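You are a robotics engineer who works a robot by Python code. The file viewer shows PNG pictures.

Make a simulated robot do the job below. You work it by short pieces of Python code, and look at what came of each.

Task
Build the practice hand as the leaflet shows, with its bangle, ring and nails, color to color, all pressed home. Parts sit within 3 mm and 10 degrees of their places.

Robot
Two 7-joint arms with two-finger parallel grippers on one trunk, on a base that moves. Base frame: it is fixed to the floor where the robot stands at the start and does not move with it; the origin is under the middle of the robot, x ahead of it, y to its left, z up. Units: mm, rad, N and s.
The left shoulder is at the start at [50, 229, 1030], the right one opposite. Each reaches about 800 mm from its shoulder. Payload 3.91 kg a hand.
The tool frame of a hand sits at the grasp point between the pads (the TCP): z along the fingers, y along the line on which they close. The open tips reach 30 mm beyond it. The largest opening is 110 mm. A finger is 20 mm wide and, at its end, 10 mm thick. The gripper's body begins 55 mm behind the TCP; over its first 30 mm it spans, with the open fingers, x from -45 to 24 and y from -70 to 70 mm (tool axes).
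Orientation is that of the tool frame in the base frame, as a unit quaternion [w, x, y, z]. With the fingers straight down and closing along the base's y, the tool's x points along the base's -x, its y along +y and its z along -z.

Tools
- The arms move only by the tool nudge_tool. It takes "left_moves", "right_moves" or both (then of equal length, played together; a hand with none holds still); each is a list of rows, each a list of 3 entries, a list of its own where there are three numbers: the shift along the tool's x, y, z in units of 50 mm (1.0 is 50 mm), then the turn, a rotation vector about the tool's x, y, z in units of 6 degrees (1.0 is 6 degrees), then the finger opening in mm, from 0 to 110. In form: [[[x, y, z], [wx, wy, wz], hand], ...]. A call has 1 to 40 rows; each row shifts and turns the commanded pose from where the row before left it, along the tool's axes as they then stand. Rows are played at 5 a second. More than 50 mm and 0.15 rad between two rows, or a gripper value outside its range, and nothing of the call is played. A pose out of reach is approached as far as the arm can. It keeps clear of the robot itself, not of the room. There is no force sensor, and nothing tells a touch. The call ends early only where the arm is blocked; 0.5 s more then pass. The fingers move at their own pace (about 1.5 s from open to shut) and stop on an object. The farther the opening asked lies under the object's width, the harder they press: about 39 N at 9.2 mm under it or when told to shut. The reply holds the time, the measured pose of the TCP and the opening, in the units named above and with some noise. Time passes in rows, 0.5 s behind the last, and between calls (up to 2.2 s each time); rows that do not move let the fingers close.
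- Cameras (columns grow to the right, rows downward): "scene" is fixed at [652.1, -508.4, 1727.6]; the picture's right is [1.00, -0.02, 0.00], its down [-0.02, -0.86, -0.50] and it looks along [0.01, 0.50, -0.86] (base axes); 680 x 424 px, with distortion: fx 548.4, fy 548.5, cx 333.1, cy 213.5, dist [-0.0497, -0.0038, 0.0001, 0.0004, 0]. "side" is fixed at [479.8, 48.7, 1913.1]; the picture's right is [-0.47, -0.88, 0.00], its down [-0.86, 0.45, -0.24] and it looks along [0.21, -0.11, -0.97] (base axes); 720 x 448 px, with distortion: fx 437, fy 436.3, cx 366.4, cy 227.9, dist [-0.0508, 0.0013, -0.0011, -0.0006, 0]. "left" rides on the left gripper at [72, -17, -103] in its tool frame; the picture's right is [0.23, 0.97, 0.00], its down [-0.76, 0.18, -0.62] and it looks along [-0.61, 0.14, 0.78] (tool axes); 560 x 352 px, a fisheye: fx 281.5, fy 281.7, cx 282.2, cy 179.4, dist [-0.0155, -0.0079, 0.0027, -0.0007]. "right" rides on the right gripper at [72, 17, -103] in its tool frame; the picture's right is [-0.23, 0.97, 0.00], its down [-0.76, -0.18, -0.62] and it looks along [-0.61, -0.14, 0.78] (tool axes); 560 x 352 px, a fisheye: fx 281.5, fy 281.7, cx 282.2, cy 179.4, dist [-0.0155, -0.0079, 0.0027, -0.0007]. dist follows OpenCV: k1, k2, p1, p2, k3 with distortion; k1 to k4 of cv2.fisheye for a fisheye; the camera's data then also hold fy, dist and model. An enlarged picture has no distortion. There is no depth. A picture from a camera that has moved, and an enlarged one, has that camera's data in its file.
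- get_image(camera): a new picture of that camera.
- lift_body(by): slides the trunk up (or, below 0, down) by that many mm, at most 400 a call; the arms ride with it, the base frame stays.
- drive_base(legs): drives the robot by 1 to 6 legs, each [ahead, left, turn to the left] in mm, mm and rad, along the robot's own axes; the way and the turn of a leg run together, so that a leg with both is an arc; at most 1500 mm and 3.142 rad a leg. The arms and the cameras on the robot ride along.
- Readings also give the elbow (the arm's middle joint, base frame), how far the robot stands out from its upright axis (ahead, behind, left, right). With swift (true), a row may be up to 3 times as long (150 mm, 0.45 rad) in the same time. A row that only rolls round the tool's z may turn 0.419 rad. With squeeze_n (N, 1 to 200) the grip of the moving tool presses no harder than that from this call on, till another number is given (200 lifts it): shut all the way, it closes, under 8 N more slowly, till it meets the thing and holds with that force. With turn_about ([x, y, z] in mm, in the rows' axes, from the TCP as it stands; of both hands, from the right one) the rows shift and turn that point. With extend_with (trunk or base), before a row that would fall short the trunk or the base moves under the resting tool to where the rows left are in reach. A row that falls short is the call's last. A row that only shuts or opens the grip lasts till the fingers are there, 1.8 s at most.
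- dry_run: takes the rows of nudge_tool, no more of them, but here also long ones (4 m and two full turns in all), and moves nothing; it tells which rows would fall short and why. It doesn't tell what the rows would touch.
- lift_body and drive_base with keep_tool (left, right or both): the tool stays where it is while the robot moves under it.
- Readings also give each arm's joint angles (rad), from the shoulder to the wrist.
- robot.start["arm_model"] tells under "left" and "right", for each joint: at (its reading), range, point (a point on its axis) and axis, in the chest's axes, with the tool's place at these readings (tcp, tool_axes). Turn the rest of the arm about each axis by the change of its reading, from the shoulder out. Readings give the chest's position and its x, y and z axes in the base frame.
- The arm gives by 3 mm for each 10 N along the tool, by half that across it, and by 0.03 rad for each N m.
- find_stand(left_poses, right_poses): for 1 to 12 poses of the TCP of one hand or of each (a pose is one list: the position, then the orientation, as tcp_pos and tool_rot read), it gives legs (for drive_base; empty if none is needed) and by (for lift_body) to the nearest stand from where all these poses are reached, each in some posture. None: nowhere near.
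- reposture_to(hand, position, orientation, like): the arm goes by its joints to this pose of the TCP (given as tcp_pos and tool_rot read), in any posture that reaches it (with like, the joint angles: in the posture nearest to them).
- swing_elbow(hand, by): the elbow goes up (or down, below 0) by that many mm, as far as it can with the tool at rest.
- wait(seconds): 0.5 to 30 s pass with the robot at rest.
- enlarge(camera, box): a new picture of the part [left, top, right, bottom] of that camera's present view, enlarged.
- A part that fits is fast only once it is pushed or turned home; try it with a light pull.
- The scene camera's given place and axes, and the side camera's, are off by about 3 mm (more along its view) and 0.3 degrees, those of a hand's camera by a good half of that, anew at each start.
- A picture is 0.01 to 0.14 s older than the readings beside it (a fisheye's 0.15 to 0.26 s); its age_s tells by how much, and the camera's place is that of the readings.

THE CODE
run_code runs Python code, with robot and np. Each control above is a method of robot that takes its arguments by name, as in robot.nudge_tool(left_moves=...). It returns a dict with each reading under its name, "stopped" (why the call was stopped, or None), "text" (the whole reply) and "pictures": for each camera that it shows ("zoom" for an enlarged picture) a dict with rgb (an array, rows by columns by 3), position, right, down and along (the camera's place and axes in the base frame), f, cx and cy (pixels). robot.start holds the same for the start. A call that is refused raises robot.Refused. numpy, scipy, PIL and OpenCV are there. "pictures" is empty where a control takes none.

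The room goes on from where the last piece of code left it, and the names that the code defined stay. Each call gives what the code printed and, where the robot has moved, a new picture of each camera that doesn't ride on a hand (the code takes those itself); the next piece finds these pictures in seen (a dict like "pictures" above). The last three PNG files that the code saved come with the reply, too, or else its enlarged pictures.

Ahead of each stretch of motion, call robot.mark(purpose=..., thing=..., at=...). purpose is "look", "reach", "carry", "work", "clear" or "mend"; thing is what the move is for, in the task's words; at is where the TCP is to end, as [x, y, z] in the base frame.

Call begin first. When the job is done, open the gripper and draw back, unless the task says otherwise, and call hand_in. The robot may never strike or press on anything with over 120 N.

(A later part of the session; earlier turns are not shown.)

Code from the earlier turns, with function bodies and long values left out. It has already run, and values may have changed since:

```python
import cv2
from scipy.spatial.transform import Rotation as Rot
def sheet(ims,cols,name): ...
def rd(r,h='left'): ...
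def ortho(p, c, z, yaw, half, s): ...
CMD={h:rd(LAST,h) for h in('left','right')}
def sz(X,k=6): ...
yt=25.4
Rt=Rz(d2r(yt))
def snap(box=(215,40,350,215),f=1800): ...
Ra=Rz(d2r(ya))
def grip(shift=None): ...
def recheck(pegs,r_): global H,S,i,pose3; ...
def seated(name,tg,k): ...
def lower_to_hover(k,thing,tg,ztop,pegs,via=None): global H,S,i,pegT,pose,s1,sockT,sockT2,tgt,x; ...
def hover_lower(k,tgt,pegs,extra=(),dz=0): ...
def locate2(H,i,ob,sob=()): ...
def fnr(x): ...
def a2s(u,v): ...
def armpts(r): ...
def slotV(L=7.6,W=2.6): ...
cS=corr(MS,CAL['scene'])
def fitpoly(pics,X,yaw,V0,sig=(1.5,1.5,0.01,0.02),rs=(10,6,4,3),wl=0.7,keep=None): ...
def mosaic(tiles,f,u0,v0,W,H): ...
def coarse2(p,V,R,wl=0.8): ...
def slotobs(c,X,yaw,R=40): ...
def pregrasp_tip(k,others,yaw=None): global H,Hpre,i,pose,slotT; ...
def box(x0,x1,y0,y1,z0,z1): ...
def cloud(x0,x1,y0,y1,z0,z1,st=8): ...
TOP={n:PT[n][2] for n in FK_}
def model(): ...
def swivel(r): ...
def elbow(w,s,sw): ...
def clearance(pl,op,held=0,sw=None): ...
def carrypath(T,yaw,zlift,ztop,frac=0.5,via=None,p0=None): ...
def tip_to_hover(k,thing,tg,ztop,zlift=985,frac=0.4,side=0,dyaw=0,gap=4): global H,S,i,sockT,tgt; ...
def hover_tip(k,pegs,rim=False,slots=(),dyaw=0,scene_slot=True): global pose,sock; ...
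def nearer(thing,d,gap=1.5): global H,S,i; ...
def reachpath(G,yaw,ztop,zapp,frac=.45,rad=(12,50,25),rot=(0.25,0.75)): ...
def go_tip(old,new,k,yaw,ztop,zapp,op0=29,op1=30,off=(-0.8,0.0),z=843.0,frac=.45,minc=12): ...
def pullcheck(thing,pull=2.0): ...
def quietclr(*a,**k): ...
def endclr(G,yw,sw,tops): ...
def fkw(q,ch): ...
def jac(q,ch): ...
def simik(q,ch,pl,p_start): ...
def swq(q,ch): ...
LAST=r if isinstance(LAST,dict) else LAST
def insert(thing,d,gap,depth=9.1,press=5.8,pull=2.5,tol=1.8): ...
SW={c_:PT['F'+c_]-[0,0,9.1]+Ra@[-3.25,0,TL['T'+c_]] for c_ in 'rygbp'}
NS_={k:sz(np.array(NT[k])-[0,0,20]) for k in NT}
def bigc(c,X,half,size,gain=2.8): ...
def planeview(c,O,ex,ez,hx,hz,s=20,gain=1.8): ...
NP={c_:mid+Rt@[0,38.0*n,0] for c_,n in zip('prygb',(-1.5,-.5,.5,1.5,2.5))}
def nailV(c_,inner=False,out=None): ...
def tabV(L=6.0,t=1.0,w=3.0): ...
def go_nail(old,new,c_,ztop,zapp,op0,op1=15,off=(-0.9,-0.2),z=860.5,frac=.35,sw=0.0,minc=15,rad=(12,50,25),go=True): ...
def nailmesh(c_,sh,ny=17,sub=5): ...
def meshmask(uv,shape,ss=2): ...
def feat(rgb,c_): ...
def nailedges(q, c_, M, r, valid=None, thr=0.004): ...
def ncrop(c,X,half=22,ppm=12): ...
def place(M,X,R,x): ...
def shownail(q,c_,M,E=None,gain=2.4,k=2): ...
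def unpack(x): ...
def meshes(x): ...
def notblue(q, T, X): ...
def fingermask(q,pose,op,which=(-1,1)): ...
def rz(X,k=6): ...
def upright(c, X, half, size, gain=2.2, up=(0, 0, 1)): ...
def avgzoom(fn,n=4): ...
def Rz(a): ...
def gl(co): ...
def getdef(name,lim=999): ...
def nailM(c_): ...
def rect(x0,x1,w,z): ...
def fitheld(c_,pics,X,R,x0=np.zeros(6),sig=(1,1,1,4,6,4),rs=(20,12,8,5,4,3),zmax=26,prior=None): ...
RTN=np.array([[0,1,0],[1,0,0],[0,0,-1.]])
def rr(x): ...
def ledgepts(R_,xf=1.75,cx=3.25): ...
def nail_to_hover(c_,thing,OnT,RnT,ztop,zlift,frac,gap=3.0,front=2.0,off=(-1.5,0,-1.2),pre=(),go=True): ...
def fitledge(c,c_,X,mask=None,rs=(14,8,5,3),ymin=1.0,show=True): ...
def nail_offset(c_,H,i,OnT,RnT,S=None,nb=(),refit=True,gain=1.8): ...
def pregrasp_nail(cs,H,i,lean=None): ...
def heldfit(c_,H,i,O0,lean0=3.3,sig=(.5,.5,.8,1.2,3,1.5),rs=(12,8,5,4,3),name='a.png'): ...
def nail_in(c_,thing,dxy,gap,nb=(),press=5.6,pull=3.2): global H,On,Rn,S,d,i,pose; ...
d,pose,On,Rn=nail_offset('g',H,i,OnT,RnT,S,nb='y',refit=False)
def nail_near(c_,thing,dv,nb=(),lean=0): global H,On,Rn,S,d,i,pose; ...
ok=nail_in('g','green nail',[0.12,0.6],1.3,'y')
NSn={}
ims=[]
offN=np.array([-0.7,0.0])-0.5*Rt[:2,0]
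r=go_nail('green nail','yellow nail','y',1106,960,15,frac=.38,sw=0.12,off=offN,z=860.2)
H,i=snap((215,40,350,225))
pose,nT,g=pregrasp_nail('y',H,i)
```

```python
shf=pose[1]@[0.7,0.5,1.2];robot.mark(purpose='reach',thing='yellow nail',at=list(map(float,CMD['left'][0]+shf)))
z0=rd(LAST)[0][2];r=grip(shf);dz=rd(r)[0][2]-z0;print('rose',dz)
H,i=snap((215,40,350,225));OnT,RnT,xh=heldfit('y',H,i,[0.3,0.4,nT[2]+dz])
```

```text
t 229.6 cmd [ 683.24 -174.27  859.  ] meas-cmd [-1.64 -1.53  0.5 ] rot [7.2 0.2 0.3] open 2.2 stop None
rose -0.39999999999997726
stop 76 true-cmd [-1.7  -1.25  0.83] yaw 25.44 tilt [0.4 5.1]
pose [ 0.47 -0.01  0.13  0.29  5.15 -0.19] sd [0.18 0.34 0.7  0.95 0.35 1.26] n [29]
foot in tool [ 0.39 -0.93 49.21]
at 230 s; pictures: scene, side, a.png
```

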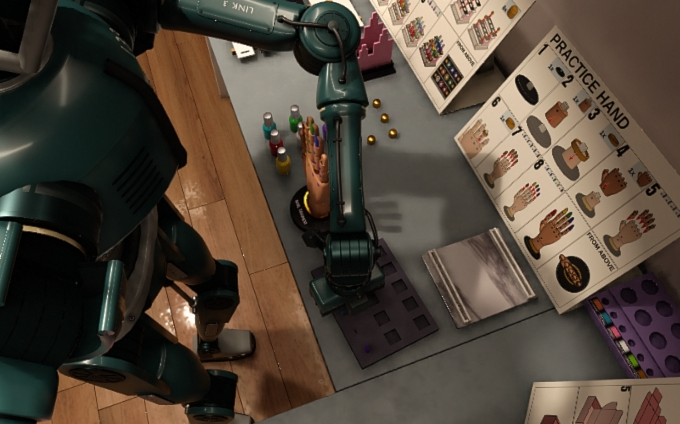

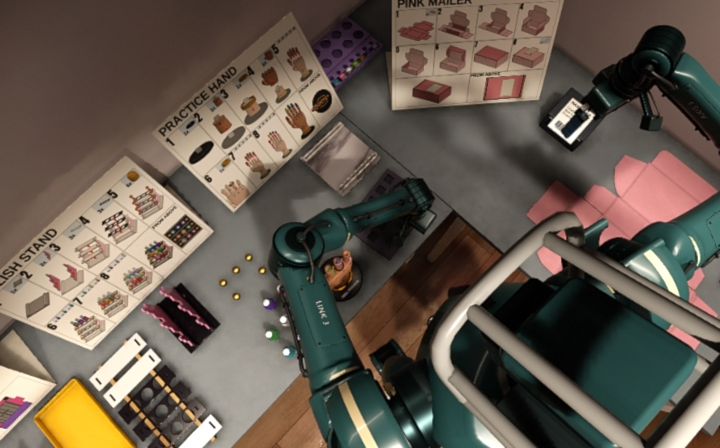

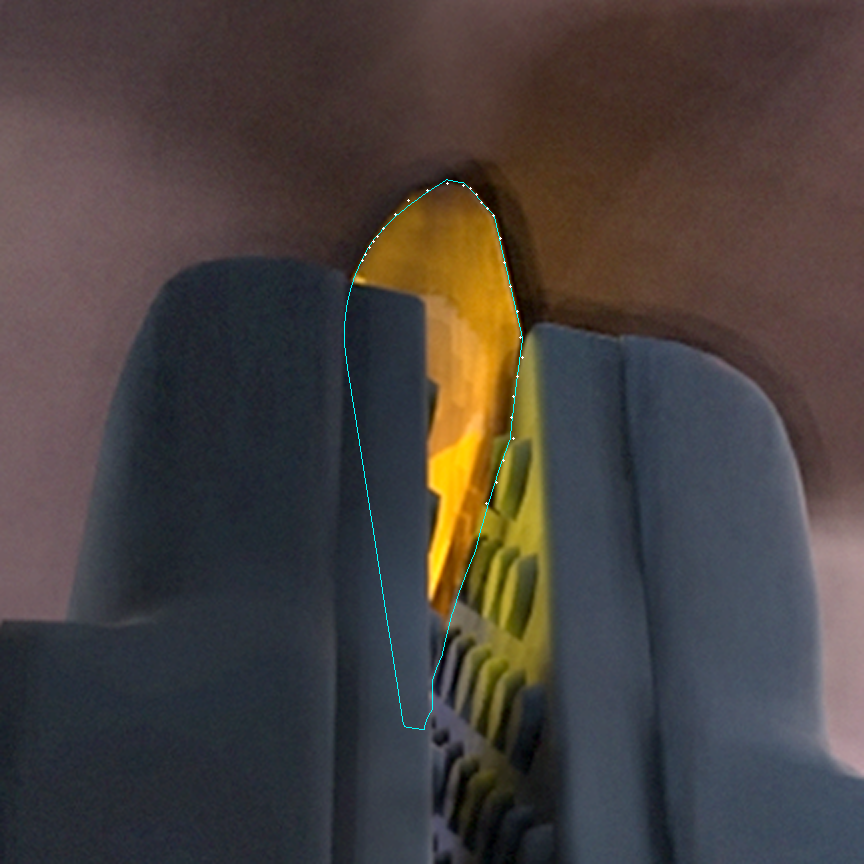

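```python
LRANGE=1.2
OnT=np.array([0.3,-0.8,49.8]);RnT=RTN@Rot.from_rotvec(np.radians([0,3.6,0])).as_matrix()
r=nail_to_hover('y','yellow nail',OnT,RnT,1128,965,0.62,gap=3.2,front=1.6,off=(-1.4,0.4,-0.9))
H,i=snap((200,10,350,215));S=sz(SW['y']+[0,0,8])
OnT,RnT,xh=heldfit('y',H,i,[0.3,0.45,49.8],3.6,sig=(.4,.4,.6,1.0,3,1.2),name='b.png')
d,pose,On,Rn=nail_offset('y',H,i,OnT,RnT,S,refit=False)
```

```text
[683, -174, 864] [683, -174, 878] [683, -174, 900] [683, -174, 931] [681, -166, 968] [675, -142, 1000] [668, -114, 1029] [661, -87, 1058] [654, -59, 1088] [647, -29, 1113] [637, 8, 1127] [628, 46, 1128] [621, 72, 1120] [621, 73, 1098] [621, 73, 1085] [621, 73, 1080]
clearance {'camera': (87, [683, -174, 915]), 'body': (101, [658, -73, 1073]), 'fingers': (33, [628, 46, 1128]), 'forearm': (53, [683, -174, 860]), 'upper': (87, [683, -174, 860]), 'elbow': (63, [683, -174, 860]), 'held': (6, [628, 46, 1128])}
t 233.7 cmd [ 621.12   72.77 1079.5 ] meas-cmd [-0.42  1.23 -1.2 ] rot [ 0.3 -1.6 -2.4] open 2.2 stop None
stop 77 true-cmd [-0.79  0.5  -2.03] yaw 18.06 tilt [61.2 20.3]
pose [ 0.02  0.07 -0.08 -0.68  3.22 -0.86] sd [0.19 0.31 0.54 1.11 0.4  1.48] n [29]
foot in tool [ 0.14 -0.65 49.84]
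hand fix [ 0.27 -0.23  0.01 -0.75 -0.93 -0.03] res [ 0.2  0.4 -0.2 -0.3]
ledge [-0.11 -0.34  0.  ]
hand fix [ 0.32  0.14 -0.11 -2.13 -0.77  0.13] res [ 0.2  0.5 -0.3 -0.2  0.1 -0.2]
to go (X,Y,z) [ 0.36  0.38 -1.94] lean [-0.8 -0.5 -1. ] true-cmd [-0.25  0.75 -2.14]
at 234 s; pictures: scene, side, b.png, a.png
```

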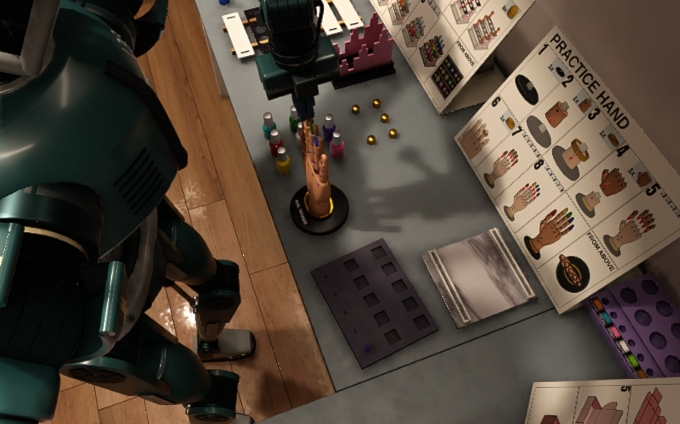

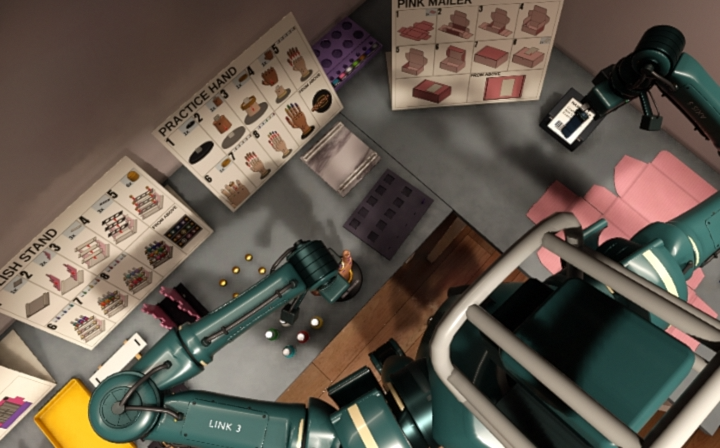

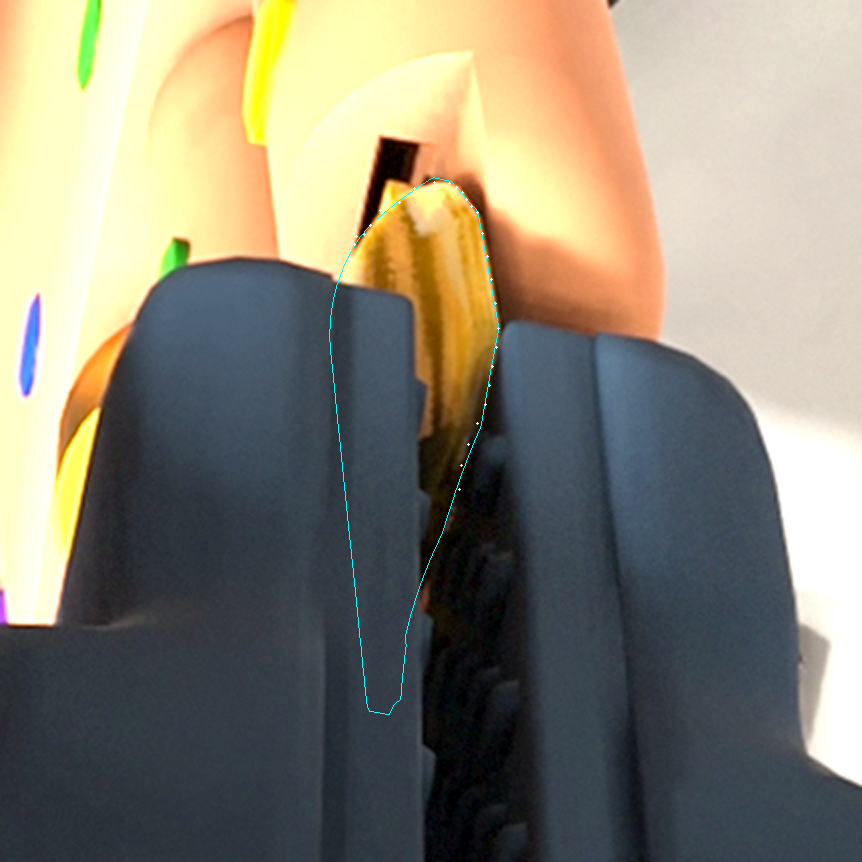

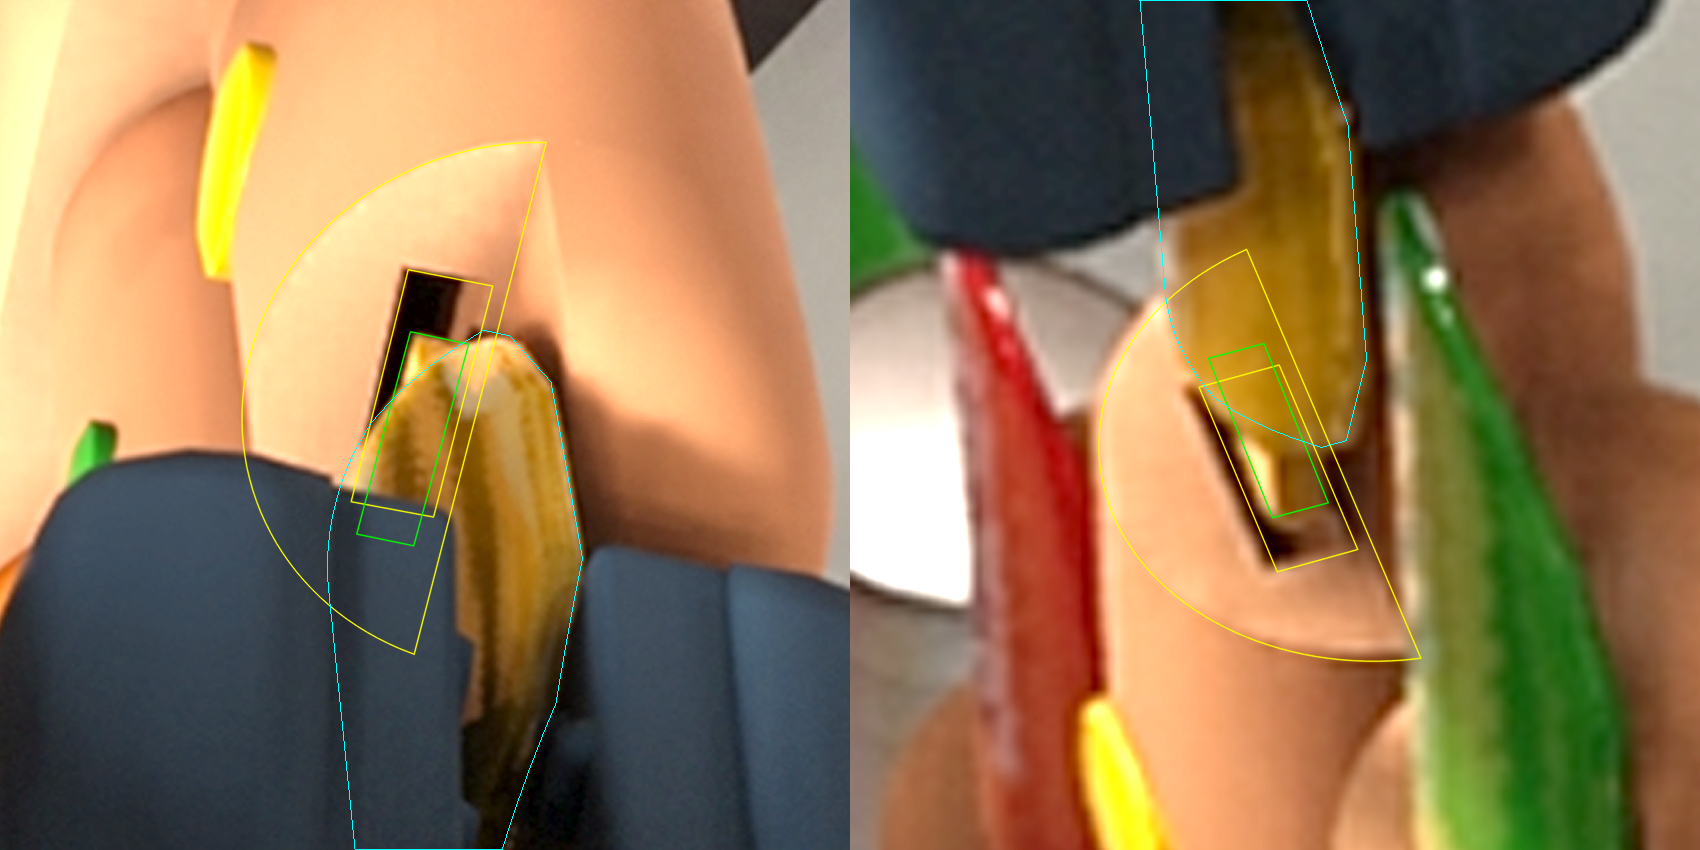

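```python
LRANGE=0.9
OnT=pose[1].T@(On+Ra@[0.08,-0.2,-0.1]-pose[0])
ok=nail_in('y','yellow nail',[0.25,0.7],2.0);print(ok)
```

```text
t 234.7 cmd [ 621.13   73.51 1073.9 ] meas-cmd [ 0.67 -0.61 -0.4 ] rot [ 3.1 -1.1 -2.4] open 2.2 stop None
down 4.8
stop 78 true-cmd [ 0.48 -0.49 -0.59] yaw 18.05 tilt [60.9 21.8]
hand fix [-0.22 -0.29  0.07 -1.1   0.76 -0.24] res [ 0.2 -0.1 -0.4  0.2]
ledge [ 0.25 -0.21  0.  ]
hand fix [-0.51 -0.22 -0.1  -1.52 -0.31  0.05] res [ 0.3 -0.  -0.3  0.2 -0.1 -0.2]
to go (X,Y,z) [0.05 1.19 2.32] lean [-0.6 -0.5 -1. ] true-cmd [-0.25 -0.67 -0.69]
t 236.0 cmd [ 621.13   73.51 1066.22] meas-cmd [ 0.07 -0.71  4.98] rot [ 6.8 -6.3 -2.3] open 2.3 stop None
stop 79 true-cmd [-0.31 -0.98  4.01] yaw 18.08 tilt [65.5 25.9]
hand fix [-0.43 -0.08 -0.03 -0.2   1.49 -0.48] res [ 0.2  0.2 -0.4 -0.3]
ledge [-0.08 -0.76  0.  ]
hand fix [-0.49  0.63 -0.36 -3.06  1.3  -0.04] res [ 0.1  0.5 -0.5 -0.1  0.2 -0.5]
pose [-0.09  0.04 -0.05 -0.04 -1.48  0.26] sd [0.12 0.18 0.29 0.63 0.31 0.82] n [30]
to go (X,Y,z) [-0.11  0.48  5.67] lean [-0.6 -2.2 -0.7] true-cmd [-0.86 -0.09  3.66]
t 236.8 cmd [ 621.13   73.51 1074.4 ] meas-cmd [-0.13 -0.11 -3.6 ] rot [ 0.4 -1.6 -5.2] open 2.3 stop None
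pulled: gave -0.40
stop 80 true-cmd [-0.25 -0.41 -3.18] yaw 18.01 tilt [59.9 19.5]
tip corner moved px (array([-2.136, -0.628]), np.float32(0.98314255)) nail moved px (array([-1.192, -0.385]), np.float32(0.9734331))
True
at 237 s; pictures: scene, side, a.png, b.png
```

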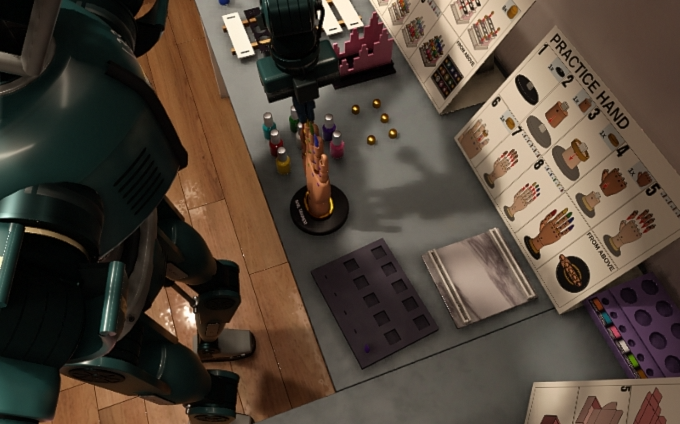

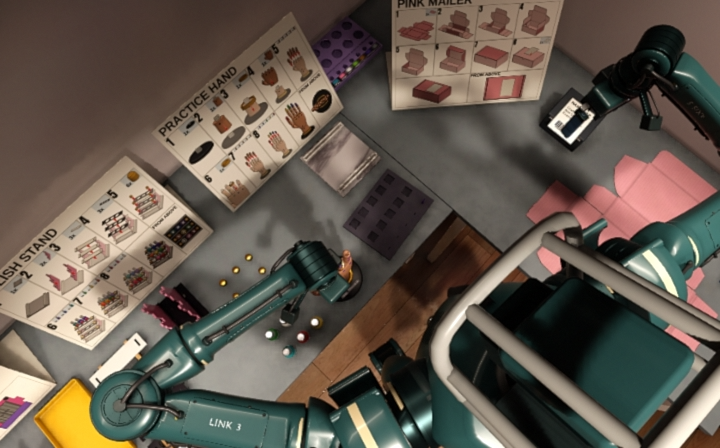

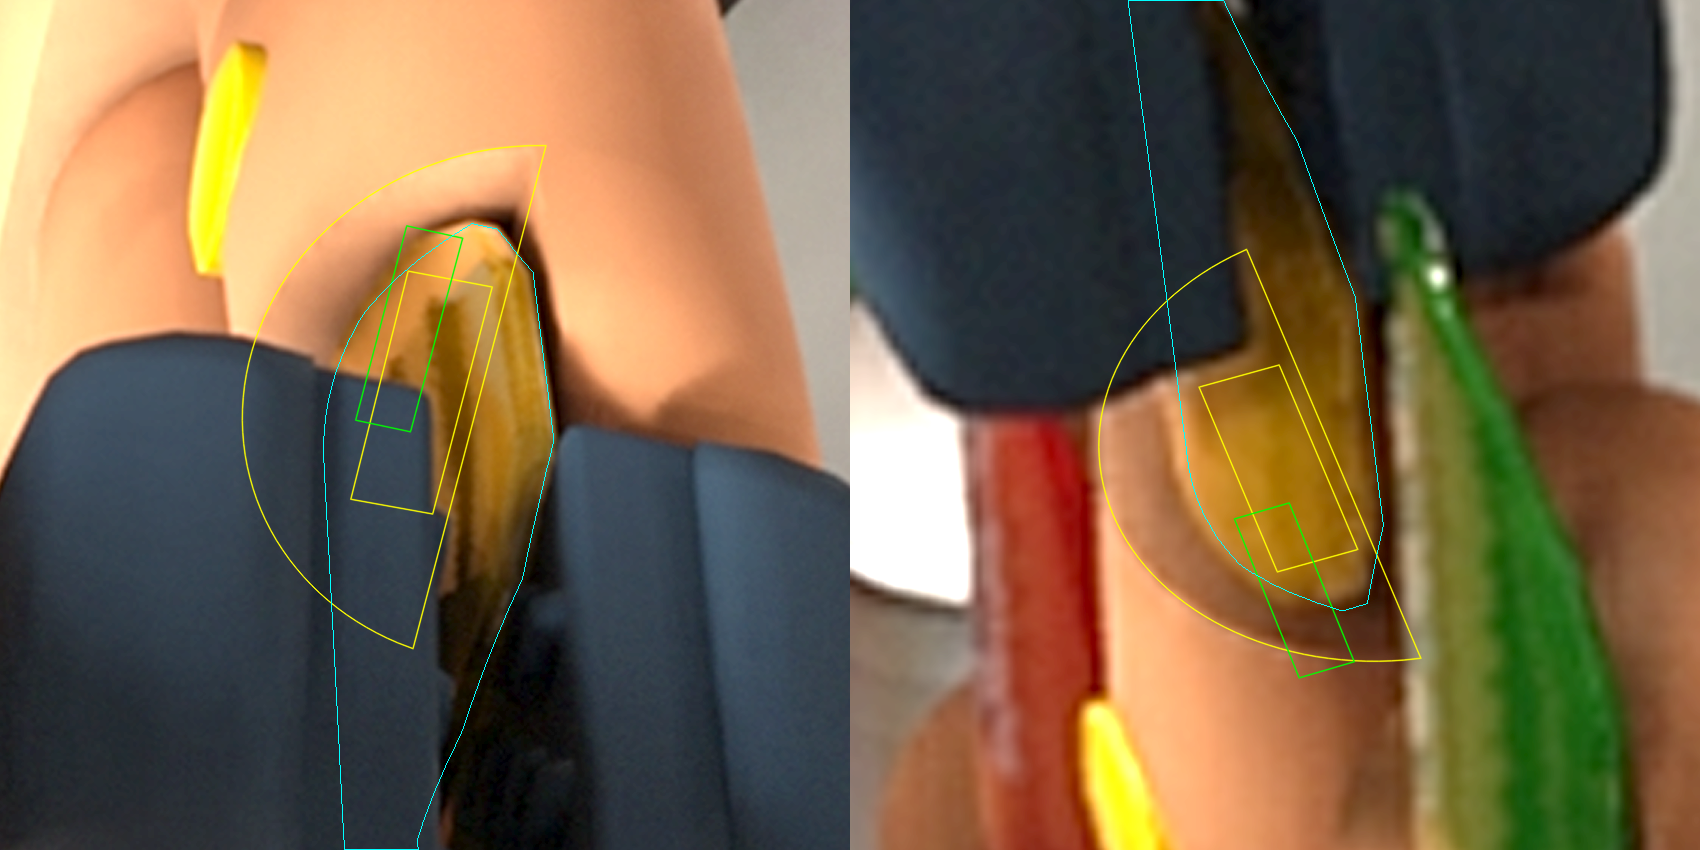

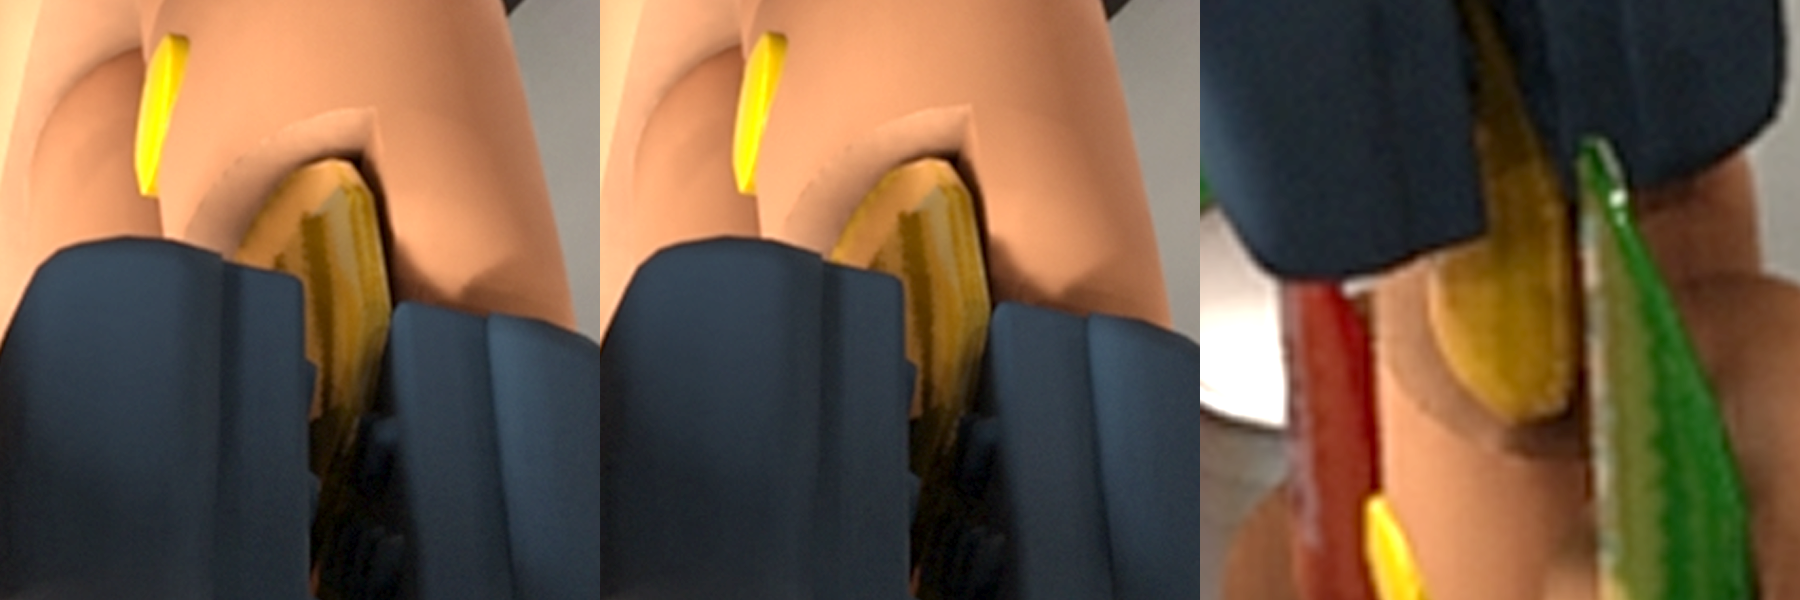

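```python
TOP['Fy']=1052.0
X=NP['p']+Rt@[-15.7,-22,0];Sx=sz(X);a_=ortho(cS,X,810,yt,(20,20),10);b_=ortho(Sx,X,810,yt,(20,20),10)
ga,gb=[cv2.GaussianBlur(v.mean(2).astype(np.float32),(0,0),2) for v in(a_,b_)];gb*=ga.mean()/gb.mean()
Sx=sz(NP['p']+[0,0,15])
sheet([np.clip(np.dstack([ga,gb,gb])*2,0,255).astype(np.uint8),shownail(ncrop(Sx,NP['p']+[0,0,15],20),'p',place(nailM('p'),NP['p'],Rt,np.array([0,0,0,0,2.6,0])),k=1)],2,'a.png')
go_nail('yellow nail','purple nail','p',1106,930,15,frac=.36,sw=0.12,off=offN,z=860.0,go=False);print(swivel(LAST))
```

```text
clearance {'camera': (96, [677, -113, 1037]), 'body': (66, [621, 74, 1076]), 'fingers': (-5, [621, 74, 1077]), 'forearm': (68, [716, -244, 860]), 'upper': (65, [716, -244, 860]), 'elbow': (40, [716, -244, 860])}
[621, 74, 1080] [621, 73, 1095] [626, 56, 1105] [636, 24, 1102] [647, -14, 1098] [658, -51, 1085] [668, -83, 1062] [677, -113, 1037] [686, -144, 1012] [695, -174, 987] [704, -205, 962] [713, -234, 936] [716, -244, 905] [716, -244, 881] [716, -244, 866] [716, -244, 860]
0.16874191776559783
at 237 s; pictures: a.png
```

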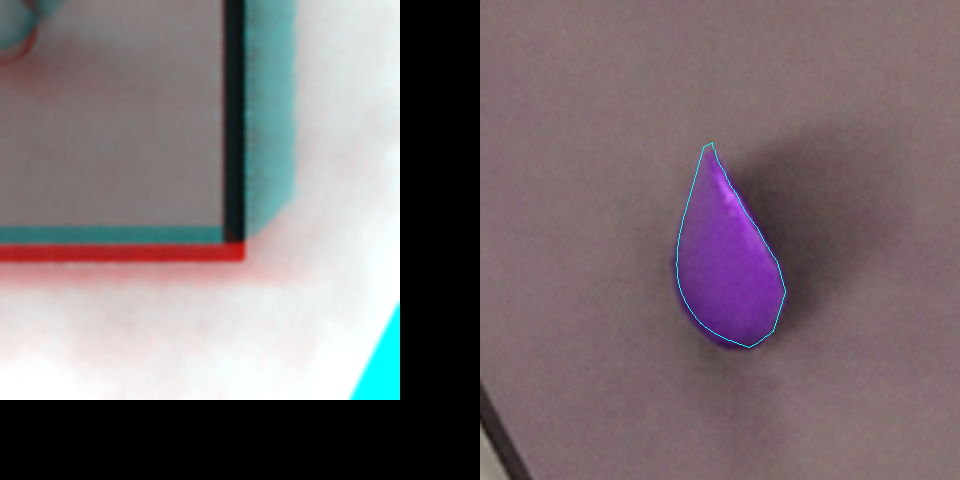

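```python
NP['p']=NP['p']+Rt@[-0.5,0,0]
r=go_nail('yellow nail','purple nail','p',1109,930,15,frac=.36,sw=0.1,off=offN+[-0.1,-0.3],z=860.0);print(swivel(r))
H,i=snap((215,40,350,225));pose,nT,g=pregrasp_nail('p',H,i)
```

```text
clearance {'camera': (98, [676, -112, 1040]), 'body': (66, [621, 74, 1076]), 'fingers': (-5, [621, 74, 1077]), 'forearm': (66, [715, -244, 860]), 'upper': (62, [715, -244, 860]), 'elbow': (38, [715, -244, 860])}
[621, 74, 1080] [621, 74, 1095] [626, 59, 1108] [635, 26, 1105] [647, -13, 1101] [658, -49, 1088] [667, -82, 1065] [676, -112, 1040] [686, -143, 1014] [695, -173, 989] [704, -204, 963] [712, -233, 937] [715, -244, 905] [715, -244, 881] [715, -244, 866] [715, -244, 860]
t 241.5 cmd [ 715.47 -243.63  860.  ] meas-cmd [-0.17 -0.17 -2.7 ] rot [-2.8 -0.6 -1.4] open 15.2 stop None
0.12353176215728004
stop 81 true-cmd [-0.91 -0.53 -2.31] yaw 25.32 tilt [ 0.6 -0.9]
fix [-0.27 -0.65  0.31  0.2   0.15 -0.06  1.21] foot in tool [ 0.67  0.05 48.01] grip point [ 0.66  1.38 28.01] lean 3.8 true-cmd [-1.18 -1.18 -1.99]
at 242 s; pictures: scene, side, a.png
```

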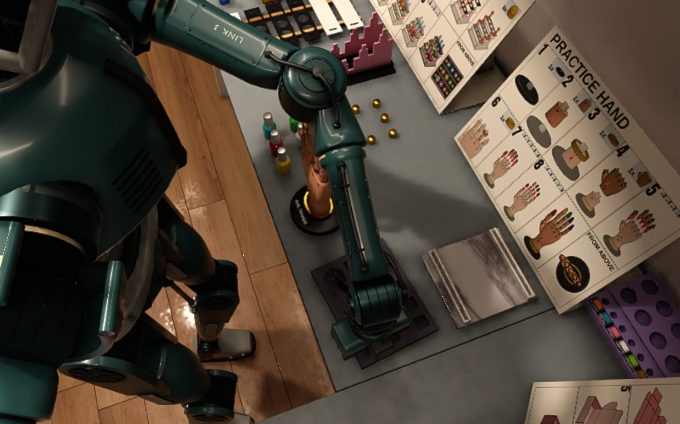

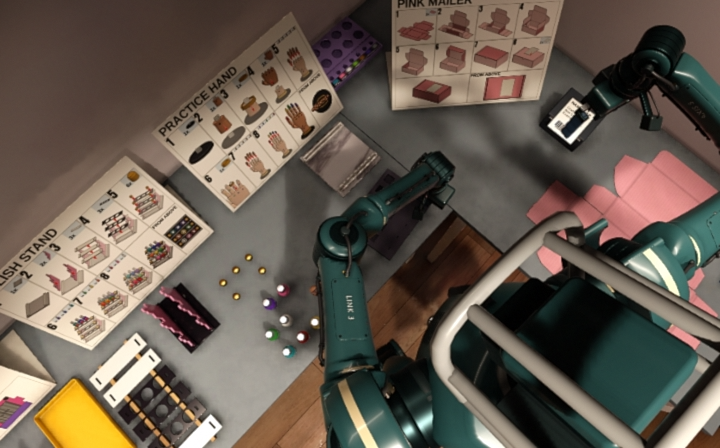

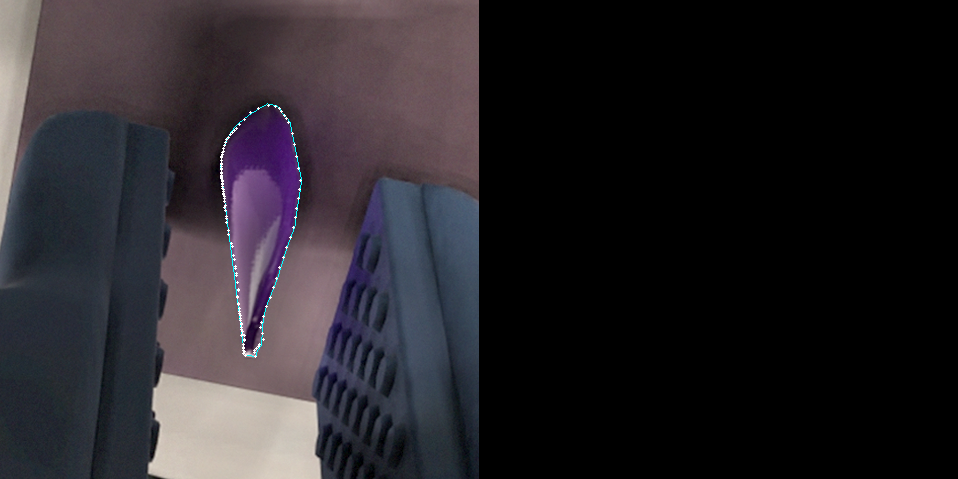

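```python
shf=pose[1]@[0.5,0.85,-0.3];robot.mark(purpose='reach',thing='purple nail',at=list(map(float,CMD['left'][0]+shf)))
z0=rd(LAST)[0][2];r=grip(shf);dz=rd(r)[0][2]-z0;print('rose',dz)
H,i=snap((215,40,350,225));OnT,RnT,xh=heldfit('p',H,i,[0.2,0.4,nT[2]+dz])
```

```text
t 242.4 cmd [ 716.02 -242.81  860.3 ] meas-cmd [-1.42 -1.19 -1.  ] rot [-2.8 -0.6 -1.4] open 2.4 stop None
rose 2.0
stop 82 true-cmd [-1.28 -0.74 -1.36] yaw 25.33 tilt [ 0.3 -1.8]
pose [-0.63 -0.32  0.16 -0.36  3.72  0.39] sd [0.2  0.43 0.8  1.09 0.42 1.5 ] n [24]
foot in tool [-0.25 -1.53 49.8 ]
at 242 s; pictures: scene, side, a.png
```

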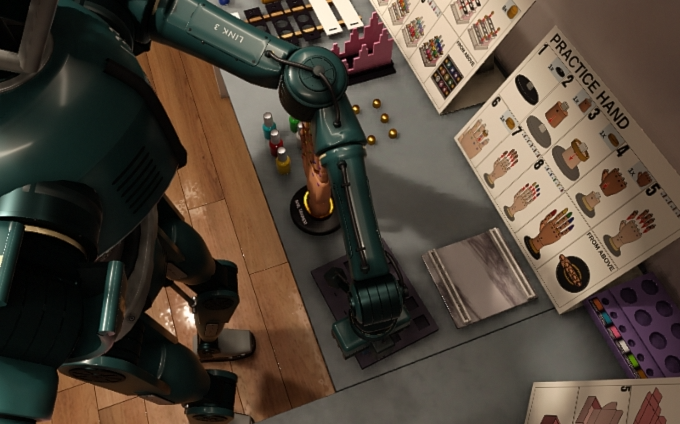

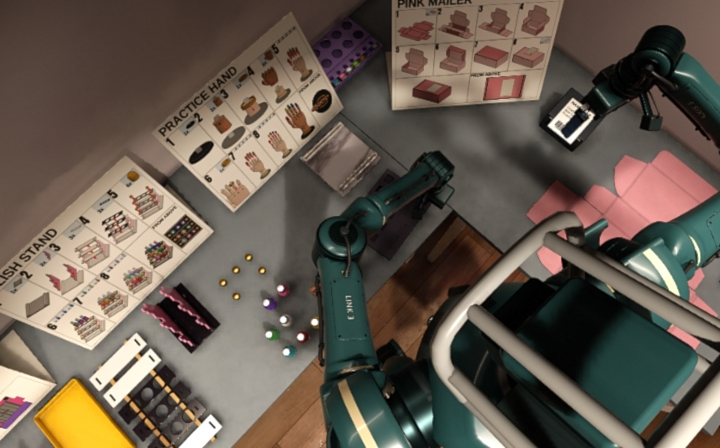

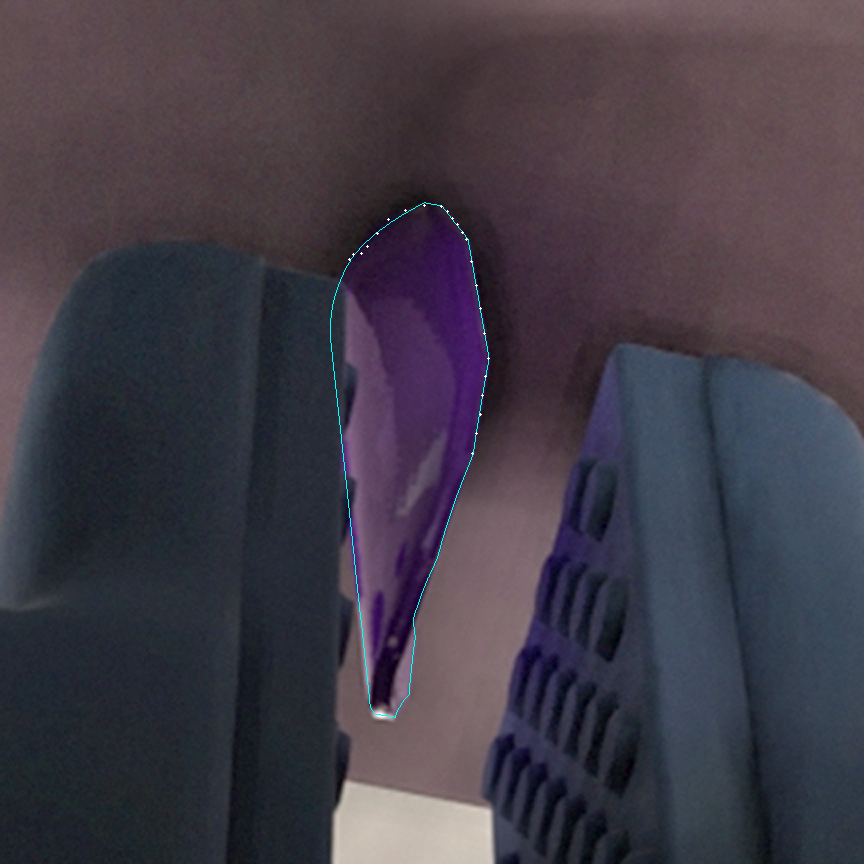

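```python
LRANGE=1.2
OnT=np.array([-0.2,-0.8,49.9]);RnT=RTN@Rot.from_rotvec(np.radians([0,3.3,0])).as_matrix()
r=nail_to_hover('p','purple nail',OnT,RnT,1092,925,0.72,gap=3.4,front=1.7,off=(-1.2,0.4,-1.0))
H,i=snap((200,10,350,215));S=sz(SW['p']+[0,0,8])
OnT,RnT,xh=heldfit('p',H,i,[-0.2,0.45,49.9],3.3,sig=(.4,.4,.6,1.0,3,1.2),name='b.png')
d,pose,On,Rn=nail_offset('p',H,i,OnT,RnT,S,refit=False)
```

```text
[716, -243, 866] [716, -243, 880] [716, -242, 903] [713, -231, 933] [705, -204, 961] [696, -175, 989] [687, -145, 1017] [679, -115, 1045] [670, -85, 1072] [660, -51, 1089] [651, -20, 1092] [645, 1, 1089] [644, 4, 1075] [644, 4, 1070]
clearance {'camera': (103, [681, -123, 1038]), 'body': (101, [660, -51, 1089]), 'fingers': (51, [660, -51, 1089]), 'forearm': (71, [716, -243, 862]), 'upper': (68, [716, -243, 862]), 'elbow': (44, [716, -243, 862]), 'held': (44, [660, -51, 1089])}
t 246.1 cmd [ 643.81    3.84 1069.67] meas-cmd [ 0.59 -0.14 -0.67] rot [0.5 1.8 0.4] open 2.3 stop None
stop 83 true-cmd [ 0.21 -0.09 -1.23] yaw 18.30 tilt [52.1 18. ]
pose [ 0.05  0.05 -0.04 -0.4   3.36 -1.17] sd [0.21 0.29 0.53 0.95 0.46 1.96] n [26]
foot in tool [-0.28 -0.67 49.9 ]
hand fix [ 0.05 -0.65  0.05 -2.19 -0.11  0.34] res [-0.1  0.2]
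ledge [ 0.3 -0.1  0. ]
hand fix [-0.27 -0.71 -0.1  -2.1  -1.27  0.19] res [ 0.1  0.2 -0.2 -0.1]
to go (X,Y,z) [ 0.99  1.69 -3.07] lean [-0.5  0.2 -1.1] true-cmd [-0.3  -0.74 -1.33]
at 246 s; pictures: scene, side, b.png, a.png
```

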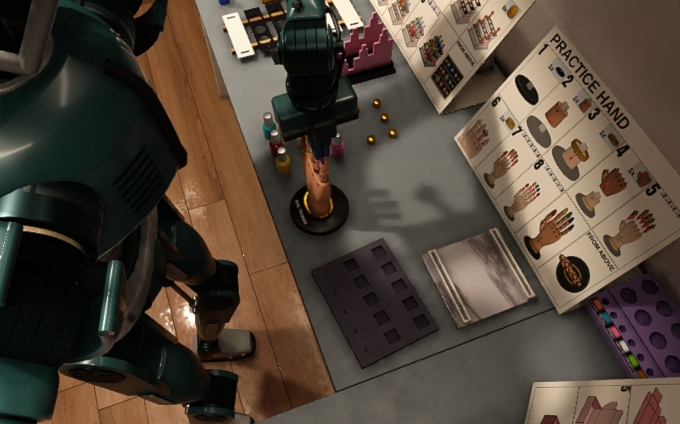

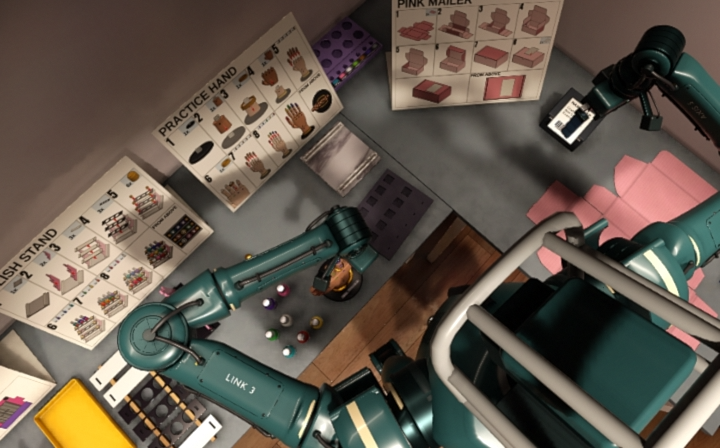

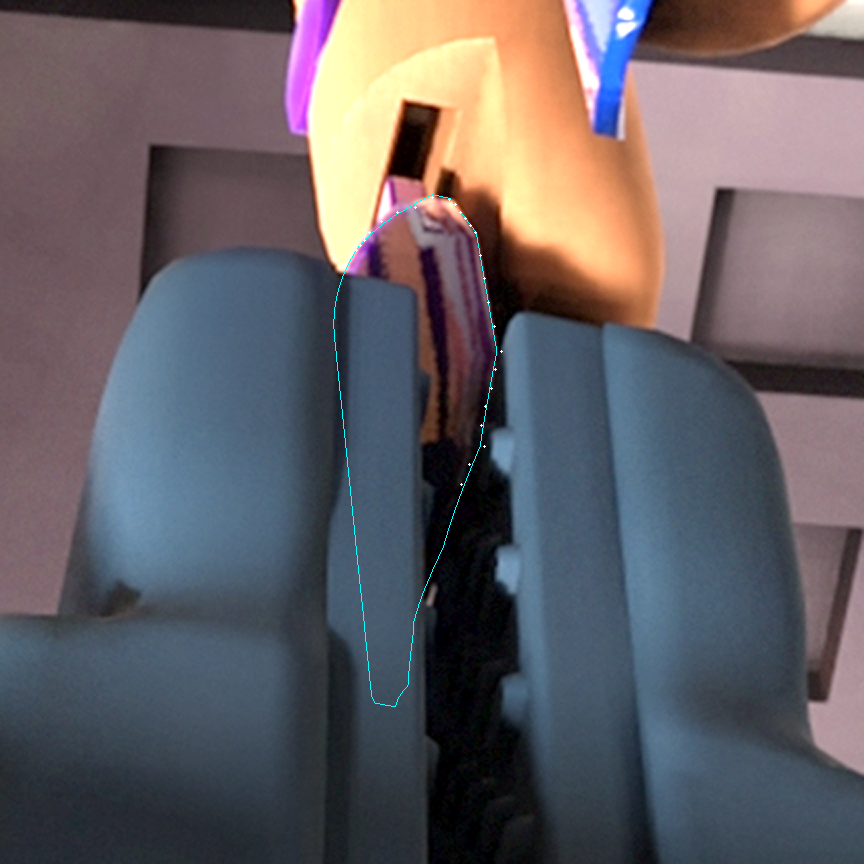

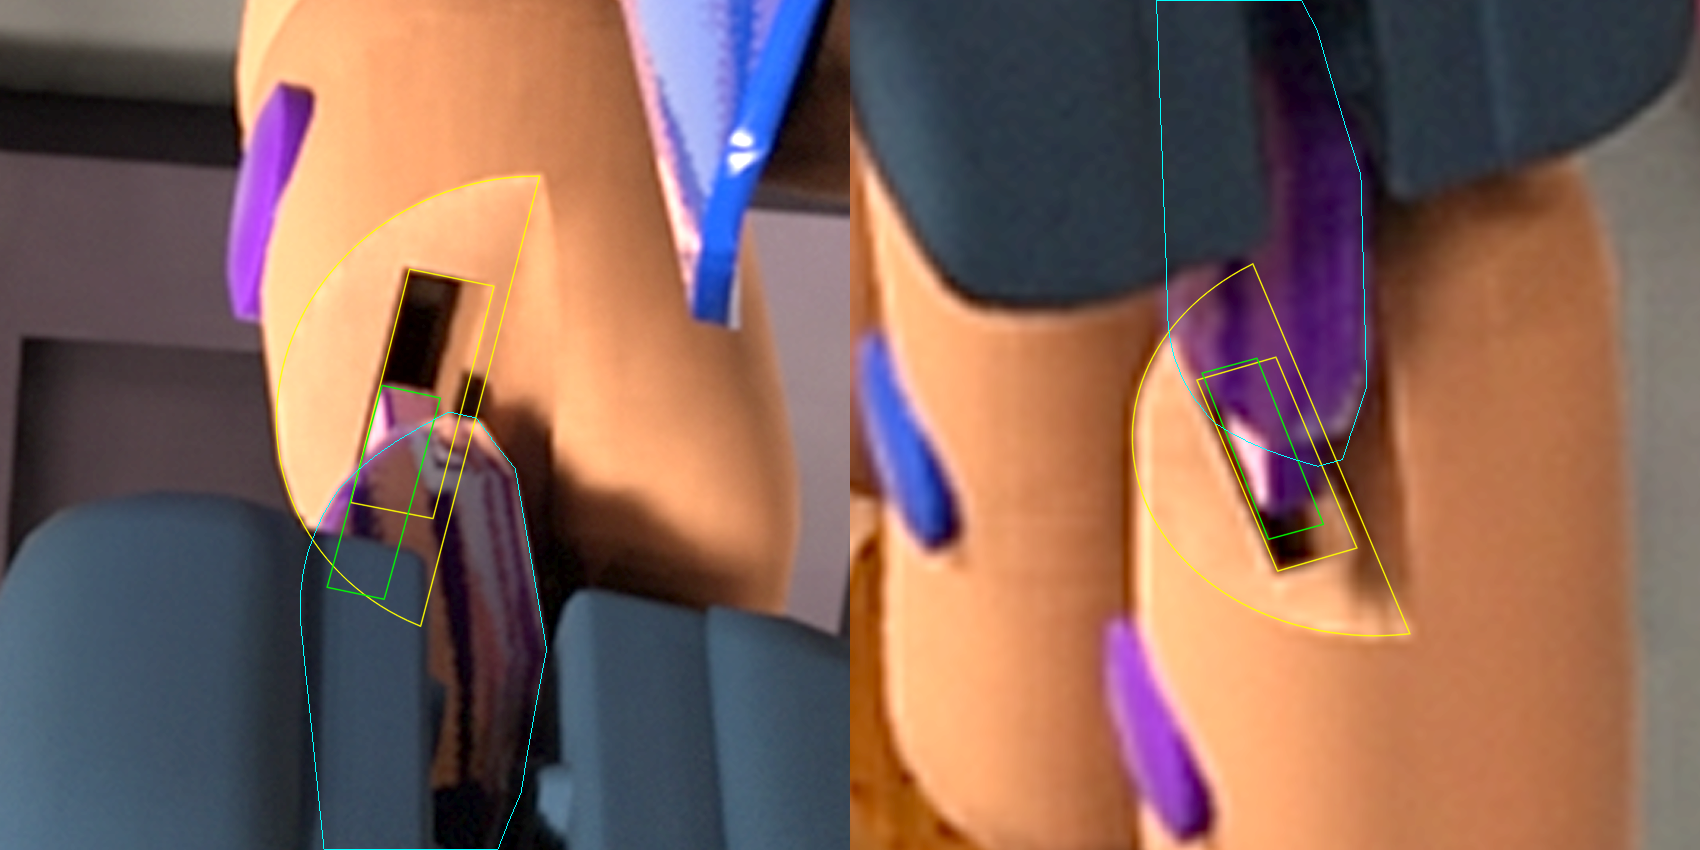

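```python
OnT=pose[1].T@(On+Ra@[-0.1,0.32,0.7]-pose[0])
nail_near('p','purple nail',[1.0,1.4,-2.4])
```

```text
t 247.2 cmd [ 644.33    5.49 1067.27] meas-cmd [ 0.47  0.51 -1.17] rot [0.5 1.8 0.4] open 2.3 stop None
stop 84 true-cmd [ 0.44 -0.14 -0.71] yaw 18.29 tilt [52.6 17.9]
hand fix [-0.31 -0.25  0.02 -0.83  1.06  0.21] res [-0.1  0. ]
ledge [ 0.42 -0.68  0.  ]
hand fix [-0.83  0.12 -0.51 -2.48 -0.92  0.43] res [ 0.   0.4 -0.2 -0.5]
to go (X,Y,z) [ 0.16 -0.88 -1.48] lean [-0.5  0.2 -1.1] true-cmd [-0.37  0.1  -1.22]
at 247 s; pictures: scene, side, a.png
```

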